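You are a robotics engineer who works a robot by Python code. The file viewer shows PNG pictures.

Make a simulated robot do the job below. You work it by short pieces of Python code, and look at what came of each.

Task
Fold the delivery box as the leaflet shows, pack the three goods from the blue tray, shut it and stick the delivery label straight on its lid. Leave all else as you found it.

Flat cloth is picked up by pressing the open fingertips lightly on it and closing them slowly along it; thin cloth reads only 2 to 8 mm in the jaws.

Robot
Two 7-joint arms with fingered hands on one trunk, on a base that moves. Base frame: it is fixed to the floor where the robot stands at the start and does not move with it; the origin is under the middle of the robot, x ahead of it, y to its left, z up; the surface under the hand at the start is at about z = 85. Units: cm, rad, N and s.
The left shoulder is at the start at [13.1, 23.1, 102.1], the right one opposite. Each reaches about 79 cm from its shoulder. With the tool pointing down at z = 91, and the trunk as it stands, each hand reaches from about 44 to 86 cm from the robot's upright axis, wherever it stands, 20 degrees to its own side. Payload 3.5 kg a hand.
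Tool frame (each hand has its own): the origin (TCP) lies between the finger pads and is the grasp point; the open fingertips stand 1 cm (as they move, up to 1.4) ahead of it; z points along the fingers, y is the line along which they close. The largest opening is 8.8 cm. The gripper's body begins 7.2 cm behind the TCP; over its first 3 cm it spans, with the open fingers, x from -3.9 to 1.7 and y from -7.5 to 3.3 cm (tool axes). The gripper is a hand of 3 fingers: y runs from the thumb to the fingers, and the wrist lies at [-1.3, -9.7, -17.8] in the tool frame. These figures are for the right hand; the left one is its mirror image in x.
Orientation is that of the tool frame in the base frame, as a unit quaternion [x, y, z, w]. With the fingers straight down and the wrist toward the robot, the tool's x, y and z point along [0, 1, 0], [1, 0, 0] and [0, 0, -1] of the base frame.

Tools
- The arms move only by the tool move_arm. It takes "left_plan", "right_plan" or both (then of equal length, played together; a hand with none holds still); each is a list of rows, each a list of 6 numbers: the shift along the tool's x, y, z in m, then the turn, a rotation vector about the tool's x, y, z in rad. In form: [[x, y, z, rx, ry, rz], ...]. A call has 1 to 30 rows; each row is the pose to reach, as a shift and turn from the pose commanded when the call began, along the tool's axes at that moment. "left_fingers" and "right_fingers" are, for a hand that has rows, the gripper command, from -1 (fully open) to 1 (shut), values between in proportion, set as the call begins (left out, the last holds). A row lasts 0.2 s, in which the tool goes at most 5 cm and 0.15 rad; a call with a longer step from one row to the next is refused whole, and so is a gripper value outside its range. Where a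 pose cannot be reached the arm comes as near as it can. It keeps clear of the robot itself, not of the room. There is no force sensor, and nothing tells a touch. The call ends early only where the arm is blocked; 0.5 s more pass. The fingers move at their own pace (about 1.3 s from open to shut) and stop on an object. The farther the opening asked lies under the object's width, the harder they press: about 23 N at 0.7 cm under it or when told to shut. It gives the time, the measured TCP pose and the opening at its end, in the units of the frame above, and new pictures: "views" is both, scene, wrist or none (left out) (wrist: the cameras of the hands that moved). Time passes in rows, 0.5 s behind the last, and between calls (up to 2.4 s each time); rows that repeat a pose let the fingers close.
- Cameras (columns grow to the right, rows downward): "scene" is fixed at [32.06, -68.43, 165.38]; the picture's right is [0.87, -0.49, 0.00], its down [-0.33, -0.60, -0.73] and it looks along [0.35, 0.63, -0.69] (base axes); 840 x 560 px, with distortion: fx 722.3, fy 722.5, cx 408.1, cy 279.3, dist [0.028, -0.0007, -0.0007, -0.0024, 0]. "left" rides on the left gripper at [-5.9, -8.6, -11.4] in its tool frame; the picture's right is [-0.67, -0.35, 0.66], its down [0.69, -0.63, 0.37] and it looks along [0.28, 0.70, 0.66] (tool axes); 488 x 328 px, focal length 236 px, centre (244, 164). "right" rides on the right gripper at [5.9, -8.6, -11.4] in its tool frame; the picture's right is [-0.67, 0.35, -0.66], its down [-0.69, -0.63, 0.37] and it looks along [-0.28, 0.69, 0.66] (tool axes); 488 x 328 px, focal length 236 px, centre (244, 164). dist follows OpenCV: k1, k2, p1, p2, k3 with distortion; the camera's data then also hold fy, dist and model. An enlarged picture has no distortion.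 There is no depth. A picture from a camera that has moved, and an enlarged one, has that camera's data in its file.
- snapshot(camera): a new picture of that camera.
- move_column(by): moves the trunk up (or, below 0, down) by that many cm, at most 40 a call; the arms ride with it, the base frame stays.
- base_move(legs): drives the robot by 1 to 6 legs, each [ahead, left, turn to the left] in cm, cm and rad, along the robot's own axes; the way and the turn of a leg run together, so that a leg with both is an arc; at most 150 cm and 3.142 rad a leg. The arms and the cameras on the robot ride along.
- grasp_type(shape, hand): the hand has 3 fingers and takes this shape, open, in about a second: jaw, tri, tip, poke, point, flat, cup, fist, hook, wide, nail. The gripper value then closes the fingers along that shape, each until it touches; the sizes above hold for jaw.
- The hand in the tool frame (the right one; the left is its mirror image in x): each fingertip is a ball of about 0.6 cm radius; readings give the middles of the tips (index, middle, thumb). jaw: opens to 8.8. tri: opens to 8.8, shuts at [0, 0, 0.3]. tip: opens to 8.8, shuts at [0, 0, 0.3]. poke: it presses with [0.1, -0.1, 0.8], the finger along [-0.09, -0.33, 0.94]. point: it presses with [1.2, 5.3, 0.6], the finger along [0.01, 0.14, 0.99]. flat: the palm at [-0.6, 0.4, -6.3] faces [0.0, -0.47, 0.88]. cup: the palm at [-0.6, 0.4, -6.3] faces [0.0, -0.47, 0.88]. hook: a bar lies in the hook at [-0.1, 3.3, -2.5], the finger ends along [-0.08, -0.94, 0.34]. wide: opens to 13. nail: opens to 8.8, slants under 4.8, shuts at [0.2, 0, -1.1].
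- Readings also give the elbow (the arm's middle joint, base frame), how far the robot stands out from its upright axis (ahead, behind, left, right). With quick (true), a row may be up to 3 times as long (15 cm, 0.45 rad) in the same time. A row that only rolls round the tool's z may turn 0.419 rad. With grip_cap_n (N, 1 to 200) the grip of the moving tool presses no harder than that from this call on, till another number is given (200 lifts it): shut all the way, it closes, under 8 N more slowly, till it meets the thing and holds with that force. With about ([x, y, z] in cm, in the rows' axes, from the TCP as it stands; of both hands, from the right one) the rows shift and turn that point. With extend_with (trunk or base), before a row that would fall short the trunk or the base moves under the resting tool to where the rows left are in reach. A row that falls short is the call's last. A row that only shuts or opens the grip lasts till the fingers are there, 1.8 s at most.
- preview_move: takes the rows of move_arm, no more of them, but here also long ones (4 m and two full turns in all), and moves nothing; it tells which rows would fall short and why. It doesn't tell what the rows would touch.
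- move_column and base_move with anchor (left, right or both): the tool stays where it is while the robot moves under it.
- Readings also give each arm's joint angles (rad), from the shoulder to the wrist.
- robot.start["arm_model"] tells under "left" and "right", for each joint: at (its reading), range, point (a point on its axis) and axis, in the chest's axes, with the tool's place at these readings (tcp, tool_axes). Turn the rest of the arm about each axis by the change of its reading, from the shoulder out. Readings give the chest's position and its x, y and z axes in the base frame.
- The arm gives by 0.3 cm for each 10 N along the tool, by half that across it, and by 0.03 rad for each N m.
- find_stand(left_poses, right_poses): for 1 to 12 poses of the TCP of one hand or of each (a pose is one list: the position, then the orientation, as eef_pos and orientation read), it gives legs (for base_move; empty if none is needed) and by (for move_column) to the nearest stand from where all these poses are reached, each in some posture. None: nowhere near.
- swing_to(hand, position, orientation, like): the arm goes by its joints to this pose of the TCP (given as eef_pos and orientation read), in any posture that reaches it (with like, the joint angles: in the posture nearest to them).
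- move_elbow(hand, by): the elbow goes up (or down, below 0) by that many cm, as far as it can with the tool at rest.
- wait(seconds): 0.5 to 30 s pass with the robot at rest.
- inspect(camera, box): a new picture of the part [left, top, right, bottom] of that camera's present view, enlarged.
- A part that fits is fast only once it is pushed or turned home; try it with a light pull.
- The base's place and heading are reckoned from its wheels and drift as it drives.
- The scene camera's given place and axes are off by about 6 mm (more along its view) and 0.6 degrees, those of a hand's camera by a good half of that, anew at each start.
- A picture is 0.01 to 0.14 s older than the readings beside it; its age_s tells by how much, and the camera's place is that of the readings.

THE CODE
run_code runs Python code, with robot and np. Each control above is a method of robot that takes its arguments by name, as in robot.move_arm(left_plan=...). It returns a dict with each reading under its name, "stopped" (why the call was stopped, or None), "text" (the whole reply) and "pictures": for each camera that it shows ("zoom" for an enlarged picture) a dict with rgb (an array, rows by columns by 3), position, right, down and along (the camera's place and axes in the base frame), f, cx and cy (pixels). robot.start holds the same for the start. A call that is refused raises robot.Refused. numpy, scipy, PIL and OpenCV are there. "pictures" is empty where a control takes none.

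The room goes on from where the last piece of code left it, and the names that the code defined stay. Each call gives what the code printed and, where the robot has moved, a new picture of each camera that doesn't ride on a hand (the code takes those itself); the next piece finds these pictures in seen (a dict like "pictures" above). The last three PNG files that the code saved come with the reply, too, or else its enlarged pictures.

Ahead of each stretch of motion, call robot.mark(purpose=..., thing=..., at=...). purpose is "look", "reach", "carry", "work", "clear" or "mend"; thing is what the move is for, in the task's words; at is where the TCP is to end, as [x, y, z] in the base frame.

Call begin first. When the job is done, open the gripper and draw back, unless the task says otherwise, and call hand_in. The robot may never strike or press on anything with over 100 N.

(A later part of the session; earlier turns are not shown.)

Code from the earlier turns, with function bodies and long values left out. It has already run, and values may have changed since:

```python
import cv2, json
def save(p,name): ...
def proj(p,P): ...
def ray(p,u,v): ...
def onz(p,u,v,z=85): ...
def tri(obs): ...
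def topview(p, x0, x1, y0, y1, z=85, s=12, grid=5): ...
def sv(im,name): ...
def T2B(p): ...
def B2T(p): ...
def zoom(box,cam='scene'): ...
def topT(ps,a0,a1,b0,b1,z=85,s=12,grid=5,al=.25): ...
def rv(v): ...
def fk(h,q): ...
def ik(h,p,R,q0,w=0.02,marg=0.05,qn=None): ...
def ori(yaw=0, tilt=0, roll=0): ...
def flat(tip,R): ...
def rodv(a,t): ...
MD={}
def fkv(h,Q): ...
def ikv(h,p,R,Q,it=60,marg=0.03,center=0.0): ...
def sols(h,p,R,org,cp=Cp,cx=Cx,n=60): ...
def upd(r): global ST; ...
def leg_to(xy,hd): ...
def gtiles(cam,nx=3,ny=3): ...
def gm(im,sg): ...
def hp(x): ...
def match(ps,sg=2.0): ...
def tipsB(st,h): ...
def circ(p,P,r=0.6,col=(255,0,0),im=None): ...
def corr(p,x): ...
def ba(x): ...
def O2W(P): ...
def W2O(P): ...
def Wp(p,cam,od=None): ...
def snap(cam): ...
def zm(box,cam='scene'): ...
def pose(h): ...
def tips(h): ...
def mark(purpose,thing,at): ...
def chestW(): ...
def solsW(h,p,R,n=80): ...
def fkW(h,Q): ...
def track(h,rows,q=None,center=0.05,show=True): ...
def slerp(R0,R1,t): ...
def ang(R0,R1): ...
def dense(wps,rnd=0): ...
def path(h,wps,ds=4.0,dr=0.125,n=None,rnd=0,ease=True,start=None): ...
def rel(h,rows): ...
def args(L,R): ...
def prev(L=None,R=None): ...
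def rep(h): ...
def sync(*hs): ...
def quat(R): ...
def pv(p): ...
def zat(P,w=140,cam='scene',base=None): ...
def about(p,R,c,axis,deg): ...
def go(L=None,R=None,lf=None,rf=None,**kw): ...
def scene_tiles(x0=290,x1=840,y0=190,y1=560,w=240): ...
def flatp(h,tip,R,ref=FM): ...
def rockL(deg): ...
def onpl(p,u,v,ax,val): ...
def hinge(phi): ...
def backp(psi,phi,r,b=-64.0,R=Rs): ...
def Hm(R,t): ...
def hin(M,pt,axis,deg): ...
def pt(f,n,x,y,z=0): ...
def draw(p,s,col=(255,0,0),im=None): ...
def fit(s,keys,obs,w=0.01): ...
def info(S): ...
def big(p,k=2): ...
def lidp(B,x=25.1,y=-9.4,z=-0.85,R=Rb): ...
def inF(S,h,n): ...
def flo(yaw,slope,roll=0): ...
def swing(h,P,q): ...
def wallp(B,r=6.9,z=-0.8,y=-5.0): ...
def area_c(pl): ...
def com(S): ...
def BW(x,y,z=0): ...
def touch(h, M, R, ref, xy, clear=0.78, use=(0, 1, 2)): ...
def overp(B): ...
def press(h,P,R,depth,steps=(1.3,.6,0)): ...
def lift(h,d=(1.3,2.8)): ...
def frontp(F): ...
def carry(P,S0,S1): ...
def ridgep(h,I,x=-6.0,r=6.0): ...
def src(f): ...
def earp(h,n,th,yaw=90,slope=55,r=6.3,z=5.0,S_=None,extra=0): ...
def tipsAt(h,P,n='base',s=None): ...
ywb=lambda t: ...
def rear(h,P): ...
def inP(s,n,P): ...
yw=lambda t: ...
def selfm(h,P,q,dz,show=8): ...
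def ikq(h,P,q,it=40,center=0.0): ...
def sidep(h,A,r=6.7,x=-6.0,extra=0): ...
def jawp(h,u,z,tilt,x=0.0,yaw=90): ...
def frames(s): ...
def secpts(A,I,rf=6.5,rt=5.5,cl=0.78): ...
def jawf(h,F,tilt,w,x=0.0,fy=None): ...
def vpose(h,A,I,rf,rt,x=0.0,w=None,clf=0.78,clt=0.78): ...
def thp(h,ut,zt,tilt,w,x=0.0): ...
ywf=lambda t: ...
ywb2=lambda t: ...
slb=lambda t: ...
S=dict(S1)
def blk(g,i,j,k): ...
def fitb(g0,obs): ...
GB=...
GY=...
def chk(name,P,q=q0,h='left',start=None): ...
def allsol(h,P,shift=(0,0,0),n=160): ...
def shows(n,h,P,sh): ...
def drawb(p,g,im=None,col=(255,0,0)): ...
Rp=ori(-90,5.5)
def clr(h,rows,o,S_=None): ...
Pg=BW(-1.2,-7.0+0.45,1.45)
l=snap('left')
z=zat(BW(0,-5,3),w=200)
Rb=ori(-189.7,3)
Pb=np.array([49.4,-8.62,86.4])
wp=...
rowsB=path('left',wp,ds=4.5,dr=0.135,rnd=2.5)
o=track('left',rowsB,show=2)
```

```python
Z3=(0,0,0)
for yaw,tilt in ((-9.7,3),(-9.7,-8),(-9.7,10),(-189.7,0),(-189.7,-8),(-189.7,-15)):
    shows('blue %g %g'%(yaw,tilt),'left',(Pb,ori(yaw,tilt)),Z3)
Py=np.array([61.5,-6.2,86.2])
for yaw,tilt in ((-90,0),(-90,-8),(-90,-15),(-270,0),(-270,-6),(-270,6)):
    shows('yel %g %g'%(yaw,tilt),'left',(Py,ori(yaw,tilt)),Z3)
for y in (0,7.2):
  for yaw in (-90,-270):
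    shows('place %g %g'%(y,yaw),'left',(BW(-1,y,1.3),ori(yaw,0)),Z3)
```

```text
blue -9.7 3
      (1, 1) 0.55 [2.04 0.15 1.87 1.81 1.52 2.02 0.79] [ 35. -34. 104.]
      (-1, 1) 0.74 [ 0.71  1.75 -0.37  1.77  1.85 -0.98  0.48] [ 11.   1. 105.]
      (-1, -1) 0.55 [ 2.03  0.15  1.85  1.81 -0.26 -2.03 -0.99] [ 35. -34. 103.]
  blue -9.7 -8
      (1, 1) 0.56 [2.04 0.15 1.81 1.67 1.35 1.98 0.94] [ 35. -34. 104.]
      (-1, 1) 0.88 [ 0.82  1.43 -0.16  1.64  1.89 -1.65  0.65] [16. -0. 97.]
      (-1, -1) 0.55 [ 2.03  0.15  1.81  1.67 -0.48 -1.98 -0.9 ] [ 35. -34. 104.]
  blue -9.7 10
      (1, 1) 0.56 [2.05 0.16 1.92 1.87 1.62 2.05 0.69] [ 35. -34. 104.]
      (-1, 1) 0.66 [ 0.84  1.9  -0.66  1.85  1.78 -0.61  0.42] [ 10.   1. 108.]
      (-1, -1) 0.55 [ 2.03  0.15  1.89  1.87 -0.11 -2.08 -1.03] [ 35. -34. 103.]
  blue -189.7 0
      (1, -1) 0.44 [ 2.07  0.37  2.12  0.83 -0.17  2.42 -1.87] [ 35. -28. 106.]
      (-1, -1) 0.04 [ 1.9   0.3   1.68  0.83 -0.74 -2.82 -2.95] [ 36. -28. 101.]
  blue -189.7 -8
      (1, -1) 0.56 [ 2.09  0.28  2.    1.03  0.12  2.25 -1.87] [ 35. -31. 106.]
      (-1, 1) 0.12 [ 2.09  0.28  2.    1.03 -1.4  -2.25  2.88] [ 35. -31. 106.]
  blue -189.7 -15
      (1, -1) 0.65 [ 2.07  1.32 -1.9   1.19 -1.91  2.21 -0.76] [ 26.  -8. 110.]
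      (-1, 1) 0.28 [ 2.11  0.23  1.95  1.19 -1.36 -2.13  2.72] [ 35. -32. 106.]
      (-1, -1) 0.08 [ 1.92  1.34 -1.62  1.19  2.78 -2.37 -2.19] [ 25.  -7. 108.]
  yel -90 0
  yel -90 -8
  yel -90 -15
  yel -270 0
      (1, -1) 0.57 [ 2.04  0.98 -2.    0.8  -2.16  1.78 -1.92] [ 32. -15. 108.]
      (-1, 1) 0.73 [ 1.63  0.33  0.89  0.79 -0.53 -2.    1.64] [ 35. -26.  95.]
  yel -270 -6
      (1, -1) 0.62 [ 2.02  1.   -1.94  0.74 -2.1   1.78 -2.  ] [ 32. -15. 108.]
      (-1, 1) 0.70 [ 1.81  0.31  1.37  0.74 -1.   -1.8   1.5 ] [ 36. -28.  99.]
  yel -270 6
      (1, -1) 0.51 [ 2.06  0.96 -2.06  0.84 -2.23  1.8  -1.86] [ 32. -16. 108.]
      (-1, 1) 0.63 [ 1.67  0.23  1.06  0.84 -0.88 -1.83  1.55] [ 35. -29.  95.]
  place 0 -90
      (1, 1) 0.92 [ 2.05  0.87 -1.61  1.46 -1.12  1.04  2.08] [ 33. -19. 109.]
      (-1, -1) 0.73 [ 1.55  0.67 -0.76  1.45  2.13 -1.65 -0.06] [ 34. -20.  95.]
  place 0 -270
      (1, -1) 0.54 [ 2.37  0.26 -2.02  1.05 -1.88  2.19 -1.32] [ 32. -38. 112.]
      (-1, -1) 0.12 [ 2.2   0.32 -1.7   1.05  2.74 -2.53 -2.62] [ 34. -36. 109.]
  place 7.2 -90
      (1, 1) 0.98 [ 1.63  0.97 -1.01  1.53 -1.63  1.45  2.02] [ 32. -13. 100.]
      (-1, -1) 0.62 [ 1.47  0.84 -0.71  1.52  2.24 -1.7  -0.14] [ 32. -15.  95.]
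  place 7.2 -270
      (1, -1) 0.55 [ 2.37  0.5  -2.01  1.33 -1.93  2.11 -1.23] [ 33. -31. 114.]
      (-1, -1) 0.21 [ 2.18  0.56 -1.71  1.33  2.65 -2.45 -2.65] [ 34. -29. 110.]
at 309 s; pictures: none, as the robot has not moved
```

```python
def trial(yaw,tilt,roll):
    R_=ori(yaw,tilt,roll)
    mid=slerp(Rp,R_,0.15)
    wp=[(Pg+[-0.2,0,3],Rp),(BW(-2.8,-5.5,11.5),Rp),(BW(-3.0,8,11.8),Rp),(BW(-3.2,17,11.8),mid),(np.array([48.3,-16,95.5]),slerp(Rp,R_,0.7)),(Pb+[0,0,5.0],R_),(Pb,R_)]
    rows=path('left',wp,ds=4.5,dr=0.135,rnd=2.5); o=track('left',rows,show=False)
    Q=np.array([x[0] for x in o])
    print(yaw,tilt,roll,len(rows),'end',np.round(Q[-1],2),'max|q|',np.round(np.abs(Q).max(0),2),'err %.2f'%max(x[1] for x in o))
    return rows
for roll in (-25,-15,0,15,25):
    r_=trial(-9.7,2,roll); print('   ',robot.preview_move(**args(r_,None))['text'].split('\n')[0][:150])
for roll in (-25,-15,15,25):
    r_=trial(-189.7,0,roll); print('   ',robot.preview_move(**args(r_,None))['text'].split('\n')[0][:150])
```

```text
-9.7 2 -25 19 end [ 1.56  1.81 -1.45  1.53 -0.88  0.87  2.61] max|q| [2.08 1.83 1.45 1.65 1.26 1.33 2.63] err 0.00
    every row is in reach
-9.7 2 -15 18 end [ 1.61  1.83 -1.45  1.64 -1.17  0.81  2.81] max|q| [2.08 1.85 1.45 1.69 1.26 1.33 2.82] err 0.00
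    every row is in reach
-9.7 2 0 18 end [ 0.59  1.47  0.01  1.75 -2.14  1.36  2.95] max|q| [2.08 1.86 1.39 1.78 2.14 1.36 2.97] err 1.19
    every row is in reach
-9.7 2 15 18 end [ 0.63  1.41 -0.    1.89 -2.52  1.53  2.93] max|q| [2.08 1.84 1.39 1.91 2.52 1.53 2.97] err 0.00
    every row is in reach
-9.7 2 25 19 end [ 0.67  1.41 -0.08  1.97 -2.72  1.6   2.94] max|q| [2.08 1.82 1.39 1.97 2.72 1.6  2.97] err 0.00
    every row is in reach
-189.7 0 -25 21 end [ 2.19  1.02 -2.26  1.1  -2.05  2.37 -0.68] max|q| [2.37 1.21 2.43 1.56 2.05 2.79 2.21] err 0.00
    every row is in reach
-189.7 0 -15 21 end [ 2.17  1.04 -2.24  1.01 -1.99  2.41 -0.86] max|q| [2.35 1.23 2.43 1.55 1.99 2.81 2.21] err 0.00
    every row is in reach
-189.7 0 15 20 end [ 2.05  0.92 -2.54  0.5  -1.82  2.83 -1.85] max|q| [2.4  1.28 2.54 1.56 1.82 2.83 2.21] err 13.76
    left hand would fall short: row 15, 16, 17, 18, 19 (row 15: joint 3, 6 at its end (1 is at the shoulder); short by 1.8 cm and 0.105 rad; another postu
-189.7 0 25 21 end [ 2.09  0.87 -2.54  0.48 -1.39  2.83 -2.02] max|q| [2.38 1.3  2.54 1.56 1.75 2.83 2.21] err 14.43
    left hand would fall short: row 15, 16, 17, 18, 19, 20, 21 (row 15: joint 3, 6 at its end (1 is at the shoulder); short by 0.8 cm and 0.035 rad; no cl
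at 309 s; pictures: scene
```

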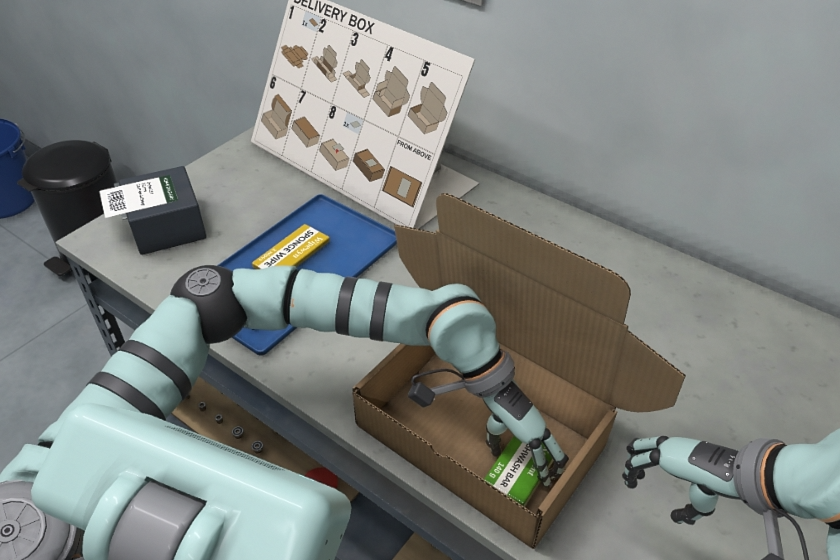

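```python
Rb=ori(-189.7,1,-15); Rbp=ori(-270,1,-15)
Pb=np.array([49.4,-8.62,86.4])
wp=[(Pg+[-0.2,0,3],Rp),(BW(-2.8,-5.5,11.5),Rp),(BW(-3.0,8,11.8),ori(-92,0)),(BW(-2.5,17,11.8),ori(-110,-8,-3)),(np.array([49.3,-18,95.0]),ori(-155,-14,-12)),(Pb+[0,0,5.0],Rb)]
rowsB=path('left',wp,ds=4.5,dr=0.135,rnd=2.5); print(len(rowsB))
o=track('left',rowsB,show=2); print(clr('left',rowsB,o))
prev(L=rowsB)
r2=path('left',[(Pb,Rb)],start=rowsB[-1]); o2=track('left',r2,q=o[-1][0],show=5)
Pbp=BW(-0.6,0.3,1.15)
wp=[(Pb+[0,0,3],Rb),(np.array([48.8,-16,96]),ori(-235,1,-15)),(np.array([48.8,-26,97.5]),Rbp),(BW(-1.5,2,12),Rbp),(Pbp+[-0.2,0,3.5],Rbp),(Pbp,Rbp)]
r3=path('left',wp,ds=4.5,dr=0.135,rnd=2.5,start=(Pb,Rb)); o3=track('left',r3,q=o2[-1][0],show=2); print(clr('left',r3,o3))
Ry=ori(-270,1,-10); Py=np.array([61.5,-6.2,86.2])
wp=[(Pbp+[-0.2,0,3],Rbp),(BW(-1.5,1,11.5),Rbp),(np.array([49.5,-18,97]),Rbp),(np.array([56,-9,95]),Ry),(Py+[0,0,4],Ry),(Py,Ry)]
r4=path('left',wp,ds=4.5,dr=0.135,rnd=2.5,start=(Pbp,Rbp)); o4=track('left',r4,q=o3[-1][0],show=2); print(clr('left',r4,o4))
```

```text
20
0 [ 1.97  0.74 -1.39  1.39 -1.26  1.07  2.2 ] err 0.00 elbow [ 35. -22. 106.] wrist [ 51. -46. 106.]
2 [ 2.09  0.85 -1.36  1.44 -1.23  1.22  2.19] err 0.00 elbow [ 33. -20. 110.] wrist [ 50. -43. 114.]
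4 [ 2.07  1.05 -1.37  1.52 -1.23  1.36  2.02] err 0.00 elbow [ 31. -15. 111.] wrist [ 50. -36. 114.]
6 [ 2.08  1.13 -1.42  1.43 -1.27  1.66  1.63] err 0.00 elbow [ 29. -13. 111.] wrist [ 51. -30. 115.]
8 [ 2.13  1.13 -1.52  1.29 -1.4   1.99  1.16] err 0.00 elbow [ 29. -13. 112.] wrist [ 54. -27. 116.]
10 [ 2.18  1.12 -1.67  1.2  -1.54  2.23  0.68] err 0.00 elbow [ 29. -13. 113.] wrist [ 55. -24. 115.]
12 [ 2.26  1.11 -1.86  1.13 -1.69  2.41  0.21] err 0.00 elbow [ 29. -14. 114.] wrist [ 56. -22. 115.]
14 [ 2.32  1.1  -2.05  1.1  -1.81  2.48 -0.21] err 0.00 elbow [ 28. -14. 115.] wrist [ 56. -20. 114.]
16 [ 2.33  1.04 -2.25  1.01 -1.9   2.56 -0.64] err 0.00 elbow [ 29. -15. 115.] wrist [ 58. -18. 111.]
18 [ 2.3   1.   -2.38  0.96 -1.98  2.55 -0.99] err 0.00 elbow [ 30. -16. 114.] wrist [ 58. -16. 109.]
19 [ 2.29  1.   -2.38  0.95 -2.01  2.55 -1.05] err 0.00 elbow [ 30. -16. 114.] wrist [ 58. -16. 108.]
[(2.0, 'SR', 'fing'), (2.6, 'T', 'wrist'), (2.6, 'T', 'wrist'), (2.5, 'T', 'wrist'), (2.9, 'T', 'wrist'), (4.3, 'T', 'wrist'), (4.6, 'DL', 'flange'), (4.2, 'DL', 'flange'), (3.9, 'DL', 'flange'), (4.0, 'DL', 'flange'), (4.5, 'DL', 'flange'), (5.4, 'DL', 'flange'), (6.6, 'DL', 'flange'), (7.7, 'DL', 'wrist'), (8.2, 'DL', 'wrist'), (8.5, 'DL', 'wrist'), (8.9, 'DL', 'wrist'), (9.4, 'DL', 'wrist'), (10.1, 'DL', 'wrist'), (10.4, 'DL', 'wrist')]
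every row is in reach
left fingertips at the last pose, as now bent (base frame): [[45.3, 11.5, 91.1], [45.6, 10.2, 91.0], [52.4, 12.8, 91.1]]
0 [ 2.25  1.01 -2.33  0.97 -2.01  2.52 -1.  ] err 0.00 elbow [ 30. -15. 113.] wrist [ 58. -16. 107.]
2 [ 2.16  1.03 -2.24  0.99 -2.01  2.44 -0.89] err 0.00 elbow [ 31. -15. 111.] wrist [ 58. -16. 103.]
0 [ 2.23  1.03 -2.29  1.   -2.03  2.49 -0.96] err 0.00 elbow [ 30. -15. 112.] wrist [ 58. -16. 106.]
2 [ 2.37  1.07 -2.29  1.23 -2.09  2.43 -1.  ] err 0.00 elbow [ 28. -15. 115.] wrist [ 56. -21. 109.]
4 [ 2.47  1.1  -2.27  1.41 -2.15  2.36 -1.05] err 0.00 elbow [ 27. -14. 118.] wrist [ 53. -25. 111.]
6 [ 2.56  1.13 -2.23  1.57 -2.2   2.3  -1.13] err 0.00 elbow [ 25. -14. 119.] wrist [ 49. -28. 113.]
8 [ 2.58  1.13 -2.15  1.71 -2.23  2.23 -1.17] err 0.00 elbow [ 25. -14. 120.] wrist [ 46. -32. 113.]
10 [ 2.59  1.12 -2.06  1.81 -2.25  2.16 -1.23] err 0.00 elbow [ 25. -15. 120.] wrist [ 43. -36. 114.]
12 [ 2.57  0.88 -1.97  1.7  -2.17  2.19 -1.16] err 0.00 elbow [ 28. -22. 121.] wrist [ 43. -45. 114.]
14 [ 2.57  0.61 -1.94  1.48 -2.08  2.23 -1.15] err 0.00 elbow [ 29. -30. 121.] wrist [ 44. -54. 114.]
16 [ 2.49  0.39 -1.94  1.3  -2.04  2.19 -1.07] err 0.00 elbow [ 31. -36. 117.] wrist [ 44. -60. 109.]
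18 [ 2.38  0.33 -1.95  1.29 -2.04  2.08 -0.94] err 0.00 elbow [ 32. -37. 113.] wrist [ 45. -60. 103.]
[(9.9, 'DL', 'wrist'), (7.6, 'DL', 'wrist'), (5.8, 'DL', 'wrist'), (4.8, 'DL', 'wrist'), (4.6, 'DL', 'wrist'), (5.3, 'DL', 'wrist'), (6.4, 'DL', 'wrist'), (4.5, 'DL', 'cam'), (3.2, 'DL', 'cam'), (3.5, 'DL', 'cam'), (4.2, 'DL', 'cam'), (3.7, 'T', 'cam'), (3.5, 'T', 'cam'), (3.4, 'T', 'cam'), (3.3, 'T', 'cam'), (3.2, 'D', 'cam'), (3.5, 'D', 'cam'), (3.8, 'D', 'cam'), (3.1, 'F', 'flange')]
0 [ 2.43  0.35 -1.96  1.29 -2.01  2.11 -0.99] err 0.00 elbow [ 31. -36. 115.] wrist [ 44. -60. 106.]
2 [ 2.59  0.45 -1.99  1.33 -1.96  2.18 -1.14] err 0.00 elbow [ 29. -34. 120.] wrist [ 44. -58. 113.]
4 [ 2.6   0.71 -2.02  1.59 -2.03  2.12 -1.1 ] err 0.00 elbow [ 28. -27. 122.] wrist [ 44. -50. 113.]
6 [ 2.61  0.95 -2.07  1.75 -2.12  2.08 -1.14] err 0.00 elbow [ 27. -20. 121.] wrist [ 44. -41. 114.]
8 [ 2.61  1.19 -2.12  1.82 -2.25  2.06 -1.26] err 0.00 elbow [ 24. -13. 120.] wrist [ 44. -33. 114.]
10 [ 2.52  1.32 -2.12  1.7  -2.34  2.01 -1.45] err 0.00 elbow [ 23. -10. 118.] wrist [ 47. -25. 113.]
12 [ 2.34  1.26 -2.06  1.36 -2.3   1.87 -1.64] err 0.00 elbow [ 25. -10. 115.] wrist [ 53. -19. 111.]
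14 [ 2.1   1.13 -1.98  1.07 -2.25  1.68 -1.64] err 0.00 elbow [ 29. -12. 110.] wrist [ 57. -16. 105.]
15 [ 2.07  1.13 -1.97  1.08 -2.25  1.66 -1.61] err 0.00 elbow [ 29. -12. 109.] wrist [ 57. -16. 103.]
[(3.8, 'D', 'cam'), (3.5, 'D', 'cam'), (3.2, 'D', 'cam'), (3.2, 'D', 'cam'), (3.2, 'D', 'cam'), (3.2, 'D', 'cam'), (3.2, 'D', 'cam'), (3.5, 'DL', 'cam'), (4.1, 'DL', 'cam'), (5.1, 'DL', 'cam'), (6.2, 'DL', 'cam'), (8.8, 'DL', 'cam'), (9.7, 'DL', 'wrist'), (9.7, 'DL', 'wrist'), (10.2, 'DL', 'wrist'), (10.2, 'DL', 'wrist')]
at 309 s; pictures: scene
```

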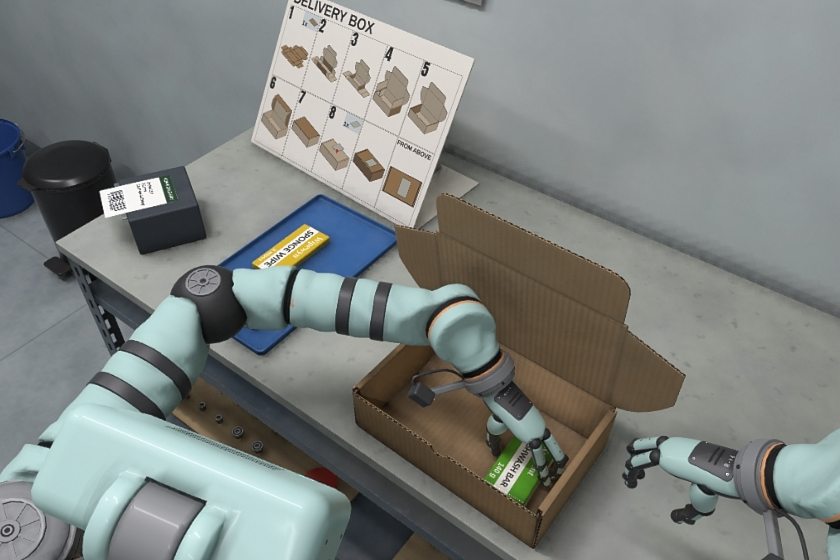

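```python
mark('reach','blue detergent cake',Pb)
go(L=rowsB)
l=snap('left'); sv(cv2.resize(drawb(l,GB,drawb(l,GY)),None,fx=2,fy=2,interpolation=cv2.INTER_CUBIC),'c.png')
z=zat(Pb+[3,0,2],w=160); sv(drawb(z,GB,drawb(z,GY)),'b.png')
```

```text
left tcp [49.3  -8.45 91.28] off [-0.1   0.17 -0.12] rot [0.1 0.2 0.1] w 6.81 q [ 2.33  1.01 -2.42  0.99 -1.96  2.51 -1.  ] elbow [ 29. -15. 114.]
   tips [[45.38, -7.21, 91.22], [45.19, -8.56, 90.82], [53.24, -8.98, 90.9]] tool [[-0.53, 4.07, 0.29], [0.89, 4.03, 0.32], [-0.04, -3.98, 0.32]]
at 314 s; pictures: scene, c.png, b.png
```

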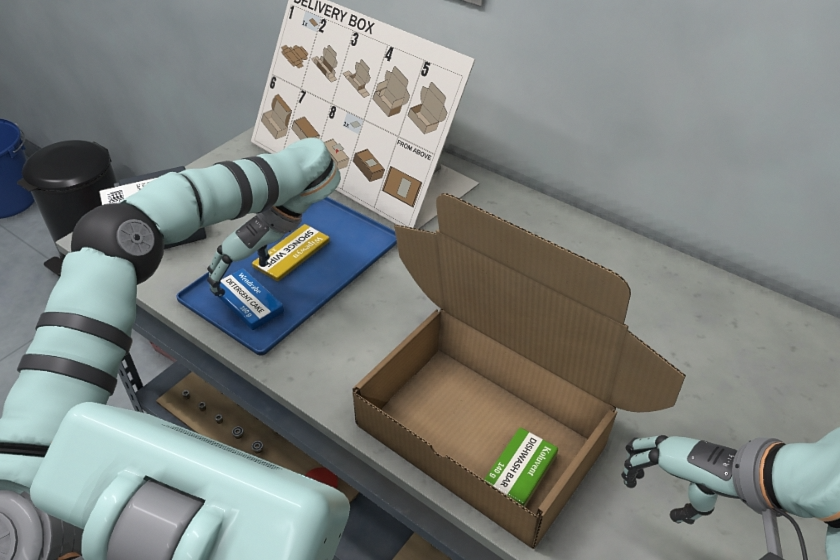

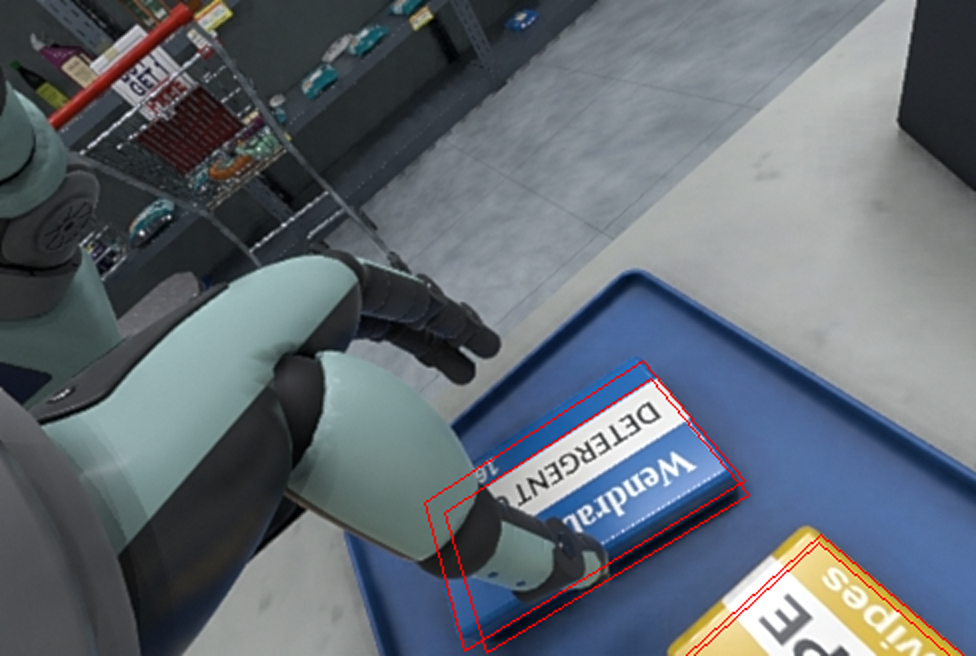

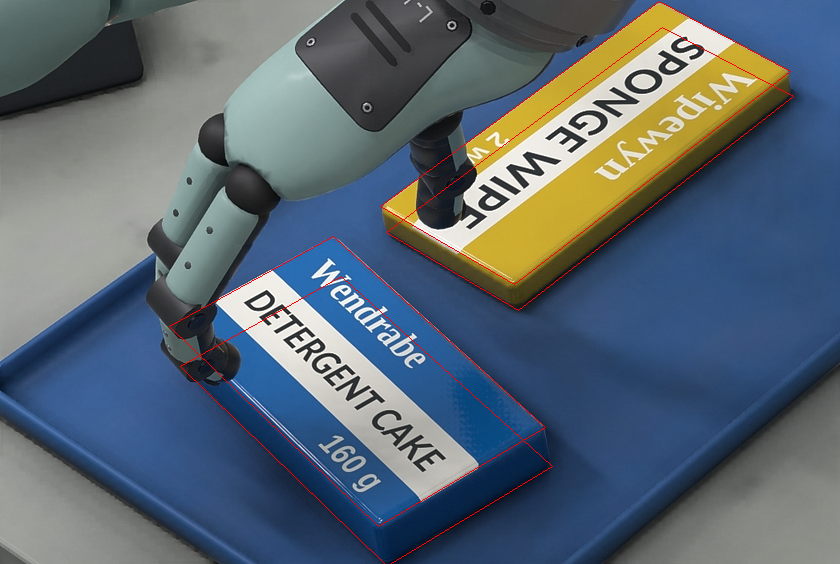

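```python
Pb=np.array([49.35,-8.75,86.6])
go(L=path('left',[(Pb,Rb)],ds=1.8),lf=1-2*7.7/8.8)
go(L=[(Pb,Rb)],lf=1)
mark('carry','blue detergent cake',Pbp)
go(L=[(Pb+[0,0,0.8],Rb),(Pb+[0,0,2.0],Rb),(Pb+[0,-0.3,3.3],Rb)])
l=snap('left'); sv(cv2.resize(l['rgb'],None,fx=2,fy=2,interpolation=cv2.INTER_CUBIC),'c.png')
z=zat(Pb+[3,0,2],w=160); sv(z['rgb'],'b.png')
```

```text
left tcp [49.29 -8.87 86.59] off [-0.06 -0.12 -0.01] rot [0.1 0.2 0.1] w 7.79 q [ 2.22  1.03 -2.31  1.04 -1.93  2.4  -0.84] elbow [ 30. -14. 112.]
   tips [[44.97, -7.55, 86.56], [44.66, -8.95, 86.2], [53.68, -9.51, 86.24]] tool [[-0.55, 4.47, 0.28], [0.92, 4.54, 0.25], [-0.01, -4.45, 0.27]]
left tcp [49.29 -8.85 86.59] off [-0.06 -0.1  -0.01] rot [0.1 0.2 0.1] w 5.74 q [ 2.21  1.03 -2.32  1.03 -1.93  2.4  -0.85] elbow [ 30. -14. 112.]
   tips [[46.21, -7.81, 86.49], [46.16, -9.1, 86.16], [53.19, -9.43, 86.19]] tool [[-0.46, 3.2, 0.3], [0.86, 3.03, 0.28], [0.02, -3.95, 0.32]]
left tcp [49.23 -9.02 89.93] off [-0.12  0.03  0.03] rot [-0.1  0.   0.1] w 5.33 q [ 2.3   1.02 -2.38  1.02 -1.94  2.48 -0.94] elbow [ 30. -15. 114.]
   tips [[46.44, -7.96, 89.78], [46.2, -9.33, 89.52], [52.8, -9.48, 89.63]] tool [[-0.52, 2.93, 0.35], [0.89, 2.94, 0.24], [-0.06, -3.6, 0.26]]
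at 318 s; pictures: scene, c.png, b.png
```

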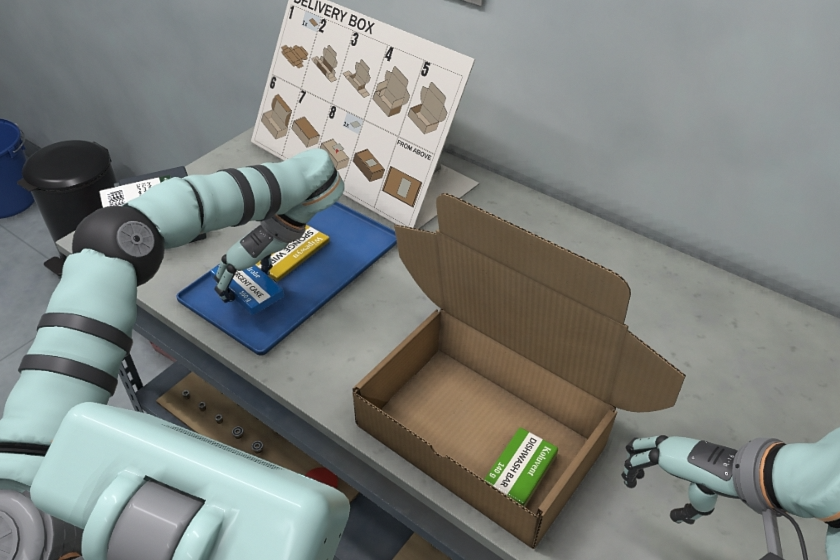

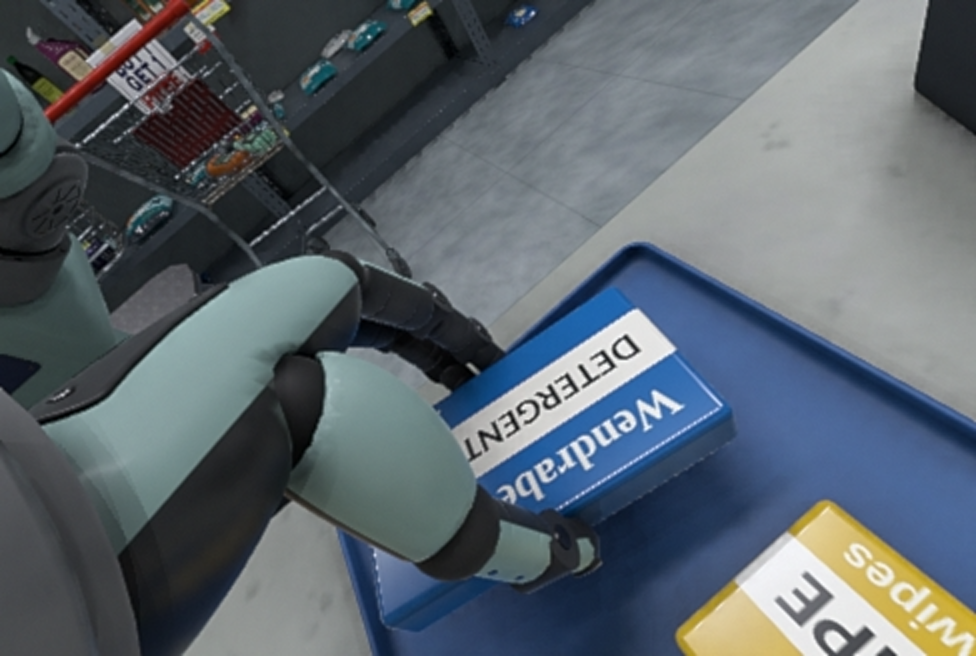

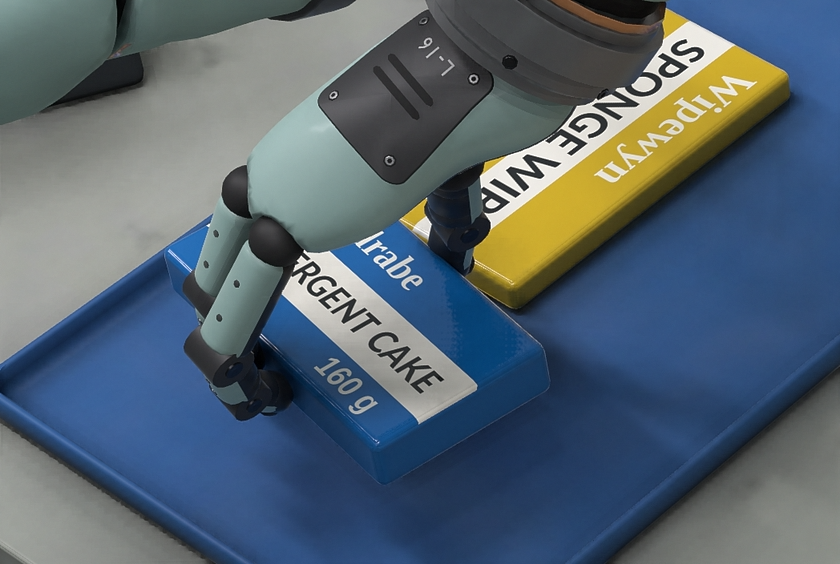

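```python
Pbp=BW(-0.6,0.1+0.33,1.35)
wp=[(np.array([48.8,-16,96]),ori(-235,1,-15)),(np.array([48.8,-26,97.6]),Rbp),(BW(-1.5,2,12.2),Rbp),(Pbp+[-0.2,0,3.0],Rbp)]
r3=path('left',wp,ds=4.5,dr=0.135,rnd=2.5); o3=track('left',r3,show=False); print(clr('left',r3,o3))
t=robot.preview_move(**args(r3,None))['text']; print(t)
assert t.startswith('every')
mark('carry','blue detergent cake',Pbp)
go(L=r3)
l=snap('left'); sv(cv2.resize(draw(l,S),None,fx=2,fy=2,interpolation=cv2.INTER_CUBIC),'c.png')
z=zat(BW(0,0,5),w=260); sv(z['rgb'],'b.png')
```

```text
[(8.5, 'DL', 'wrist'), (6.5, 'DL', 'wrist'), (5.1, 'DL', 'wrist'), (4.5, 'DL', 'wrist'), (4.8, 'DL', 'wrist'), (5.8, 'DL', 'wrist'), (5.9, 'DL', 'cam'), (3.8, 'DL', 'cam'), (3.3, 'DL', 'cam'), (3.8, 'DL', 'cam'), (4.1, 'D', 'cam'), (3.6, 'T', 'cam'), (3.5, 'T', 'cam'), (3.3, 'T', 'cam'), (3.2, 'T', 'cam'), (3.3, 'D', 'cam'), (3.6, 'D', 'cam'), (3.7, 'D', 'cam')]
every row is in reach
left fingertips at the last pose, as now bent (base frame): [[65.5, -23.1, 89.4], [64.2, -23.6, 89.1], [67.5, -29.3, 89.2]]
left tcp [ 50.49 -50.05  89.13] off [ 0.29  0.02 -0.39] rot [ 0.1 -0.1  0.1] w 5.16 q [ 2.42  0.37 -1.92  1.31 -2.07  2.16 -1.  ] elbow [ 32. -36. 115.]
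   tips [[51.07, -47.29, 89.07], [49.67, -47.1, 88.72], [50.58, -53.78, 88.94]] tool [[-0.55, 2.75, 0.26], [0.89, 2.94, 0.24], [-0.03, -3.74, 0.14]]
at 323 s; pictures: scene, c.png, b.png
```

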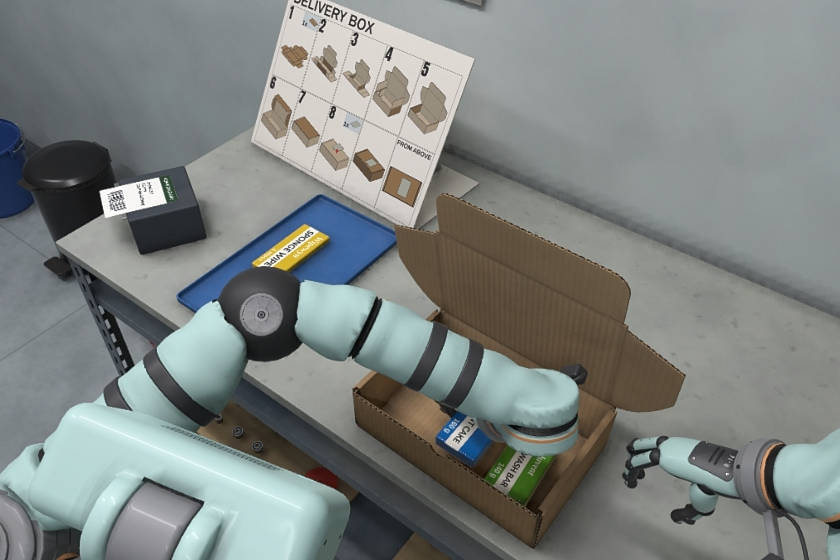

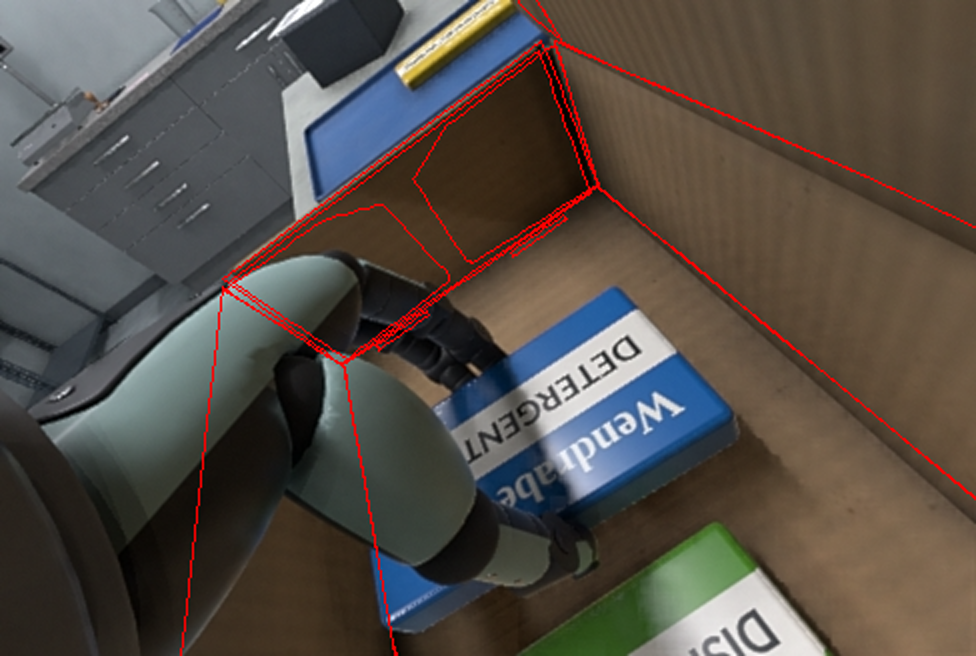

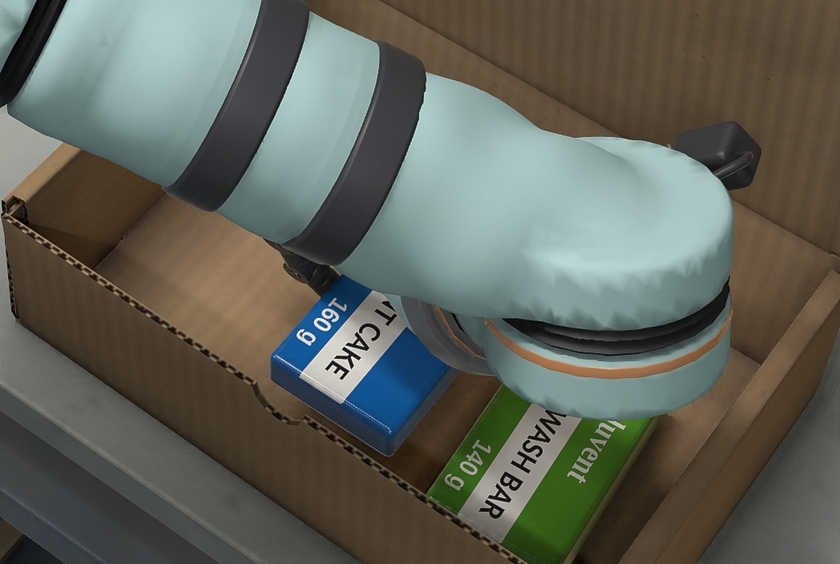

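```python
Pbp=BW(-0.7,0.65,1.5)
go(L=path('left',[(Pbp,Rbp)],ds=1.4))
mark('clear','blue detergent cake',Pbp+[0,0,11])
go(L=[(Pbp,Rbp)],lf=1-2*6.5/8.8)
l=snap('left'); sv(cv2.resize(l['rgb'],None,fx=2,fy=2,interpolation=cv2.INTER_CUBIC),'c.png')
z=zat(BW(0,0,5),w=260); sv(z['rgb'],'b.png')
```

```text
left tcp [ 50.16 -49.58  86.66] off [-0.14  0.27 -0.01] rot [ 0.1 -0.1  0.1] w 5.16 q [ 2.37  0.37 -1.92  1.34 -2.09  2.12 -0.93] elbow [ 32. -35. 114.]
   tips [[50.74, -46.83, 86.6], [49.34, -46.64, 86.25], [50.25, -53.32, 86.47]] tool [[-0.55, 2.75, 0.26], [0.89, 2.94, 0.24], [-0.03, -3.74, 0.14]]
left tcp [ 50.37 -49.58  86.63] off [ 0.07  0.27 -0.04] rot [ 0.1 -0.1  0.1] w 6.48 q [ 2.37  0.37 -1.92  1.34 -2.09  2.12 -0.94] elbow [ 32. -35. 114.]
   tips [[50.9, -45.74, 86.52], [49.59, -45.66, 86.22], [50.47, -53.58, 86.43]] tool [[-0.49, 3.84, 0.32], [0.85, 3.92, 0.27], [-0.04, -4.0, 0.14]]
at 326 s; pictures: scene, c.png, b.png
```

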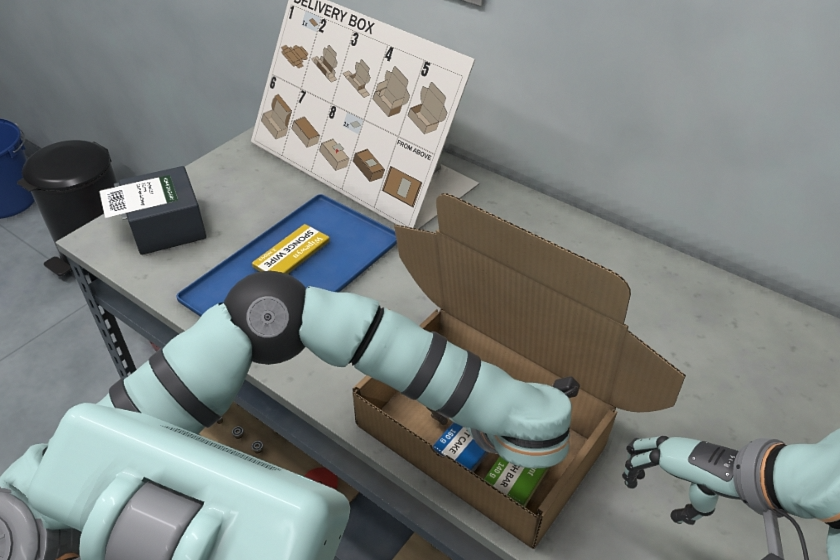

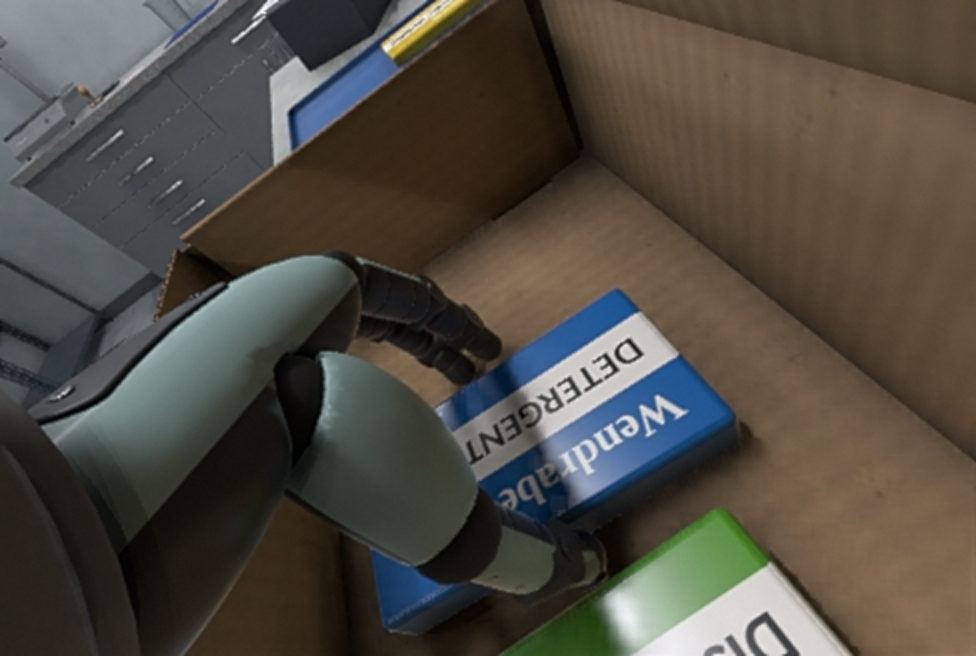

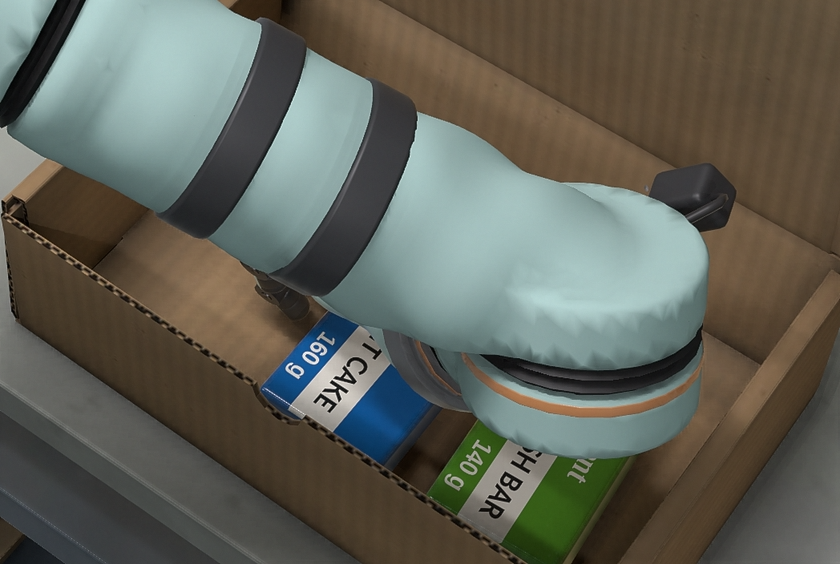

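```python
Ry=ori(-270,1.5,-11); Py=np.array([61.5,-6.2,86.45])
wp=[(Pbp+[-0.1,0,3],Rbp),(BW(-1.5,1.5,11.6),Rbp),(np.array([49.5,-20,97]),Rbp),(np.array([56,-9,95]),Ry),(Py+[0,0,4],Ry)]
r4=path('left',wp,ds=4.5,dr=0.135,rnd=2.5); o4=track('left',r4,show=False); print(clr('left',r4,o4))
t=robot.preview_move(**args(r4,None))['text']; print(t)
assert t.startswith('every')
mark('reach','yellow sponge wipe',Py)
go(L=r4)
l=snap('left'); sv(cv2.resize(drawb(l,GY),None,fx=2,fy=2,interpolation=cv2.INTER_CUBIC),'c.png')
z=zat(Py+[0,0,2],w=160); sv(drawb(z,GY),'b.png')
```

```text
[(3.8, 'D', 'cam'), (3.4, 'D', 'cam'), (3.2, 'D', 'cam'), (3.2, 'D', 'cam'), (3.2, 'D', 'cam'), (3.2, 'T', 'cam'), (3.2, 'T', 'cam'), (3.5, 'DL', 'cam'), (4.2, 'DL', 'cam'), (4.4, 'DL', 'cam'), (5.9, 'DL', 'cam'), (8.9, 'DL', 'cam'), (9.6, 'DL', 'wrist'), (9.7, 'DL', 'wrist'), (10.1, 'DL', 'wrist')]
every row is in reach
left fingertips at the last pose, as now bent (base frame): [[58.6, 22.5, 90.4], [57.3, 22.1, 90.1], [61.2, 15.2, 90.2]]
left tcp [61.4  -6.   90.33] off [-0.1   0.2  -0.12] rot [0.2 0.  0. ] w 6.42 q [ 2.22  1.14 -2.11  1.12 -2.18  1.66 -1.62] elbow [ 28. -12. 112.]
   tips [[61.92, -2.15, 90.22], [60.57, -2.2, 90.0], [61.49, -9.99, 90.09]] tool [[-0.49, 3.84, 0.32], [0.88, 3.79, 0.28], [-0.04, -4.0, 0.14]]
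at 330 s; pictures: scene, c.png, b.png
```

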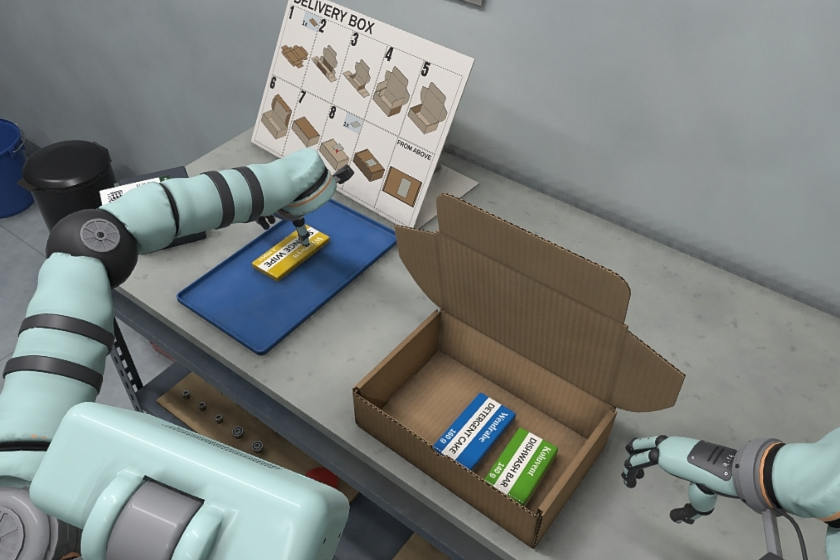

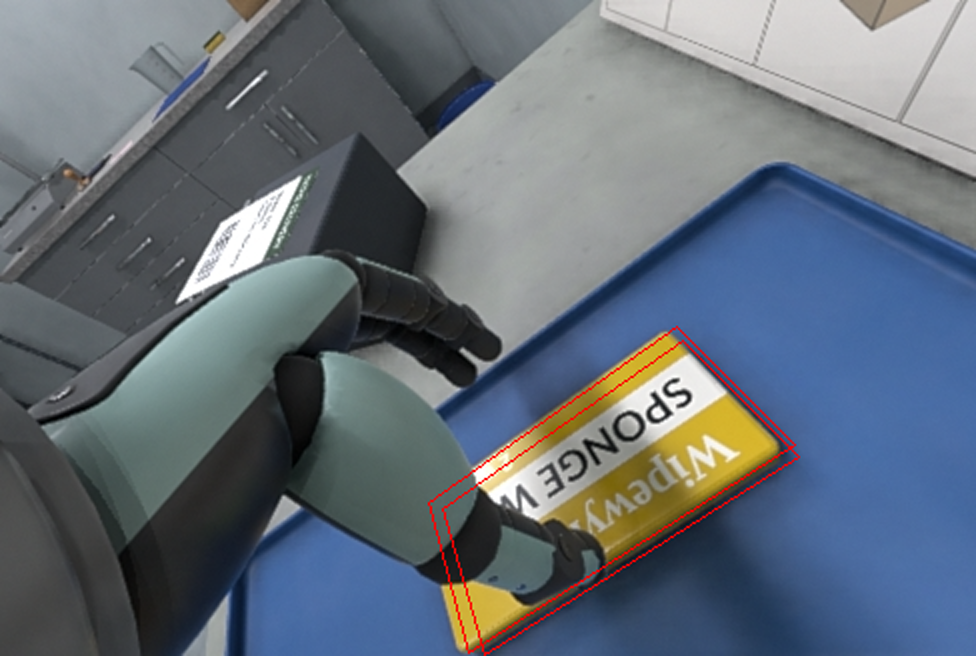

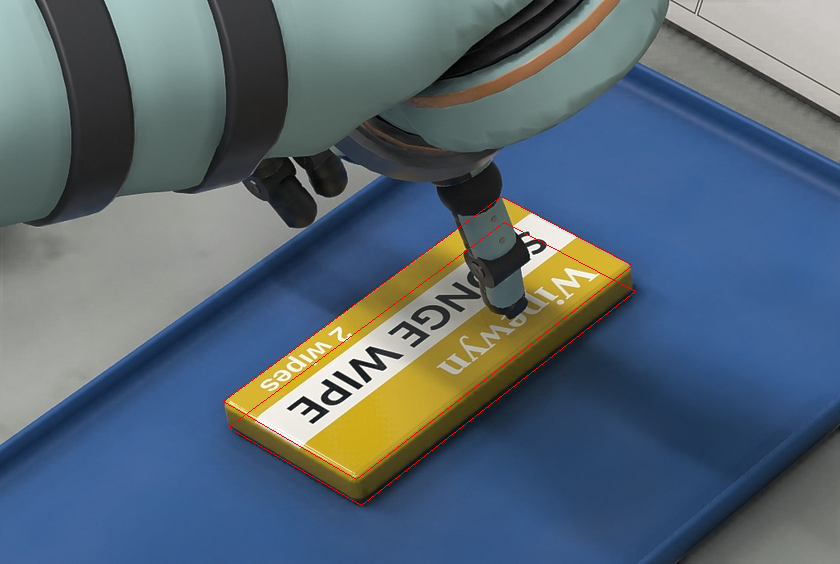

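```python
lab1=l; lab1z=zm([70,70,190,160],'left')
Py=np.array([61.45,-6.3,86.36])
go(L=path('left',[(Py,Ry)],ds=1.6),lf=1-2*7.7/8.8)
go(L=[(Py,Ry)],lf=1)
Pyp=BW(-0.2,7.45,1.25)
mark('carry','yellow sponge wipe',Pyp)
go(L=[(Py+[0,0,0.8],Ry),(Py+[-0.2,0,2.0],Ry),(Py+[-0.8,-0.3,3.3],Ry)])
l=snap('left'); sv(cv2.resize(l['rgb'],None,fx=2,fy=2,interpolation=cv2.INTER_CUBIC),'c.png')
z=zat(Py+[0,0,2],w=160); sv(z['rgb'],'b.png'); sv(lab1z['rgb'],'a.png')
```

```text
left tcp [61.27 -6.25 86.42] off [-0.18  0.05  0.06] rot [ 0.3 -0.  -0.1] w 7.65 q [ 2.15  1.14 -2.1   1.15 -2.19  1.6  -1.52] elbow [ 29. -12. 111.]
   tips [[61.8, -1.9, 86.35], [60.51, -1.78, 86.16], [61.27, -10.84, 86.09]] tool [[-0.49, 4.34, 0.3], [0.81, 4.46, 0.25], [0.06, -4.6, 0.18]]
left tcp [61.27 -6.27 86.42] off [-0.18  0.03  0.06] rot [0.2 0.  0.2] w 5.99 q [ 2.15  1.13 -2.1   1.15 -2.19  1.6  -1.53] elbow [ 29. -12. 111.]
   tips [[61.79, -2.68, 86.37], [60.38, -2.33, 86.02], [61.34, -10.1, 86.16]] tool [[-0.51, 3.58, 0.25], [0.94, 3.93, 0.34], [-0.01, -3.84, 0.16]]
left tcp [60.71 -6.58 89.52] off [ 0.06  0.02 -0.14] rot [0.  0.  0.1] w 5.27 q [ 2.23  1.16 -2.12  1.18 -2.19  1.66 -1.58] elbow [ 28. -12. 113.]
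   tips [[61.24, -3.42, 89.39], [59.88, -3.22, 89.12], [60.84, -9.83, 89.14]] tool [[-0.5, 3.15, 0.31], [0.89, 3.35, 0.33], [-0.04, -3.26, 0.31]]
at 333 s; pictures: scene, c.png, b.png, a.png
```

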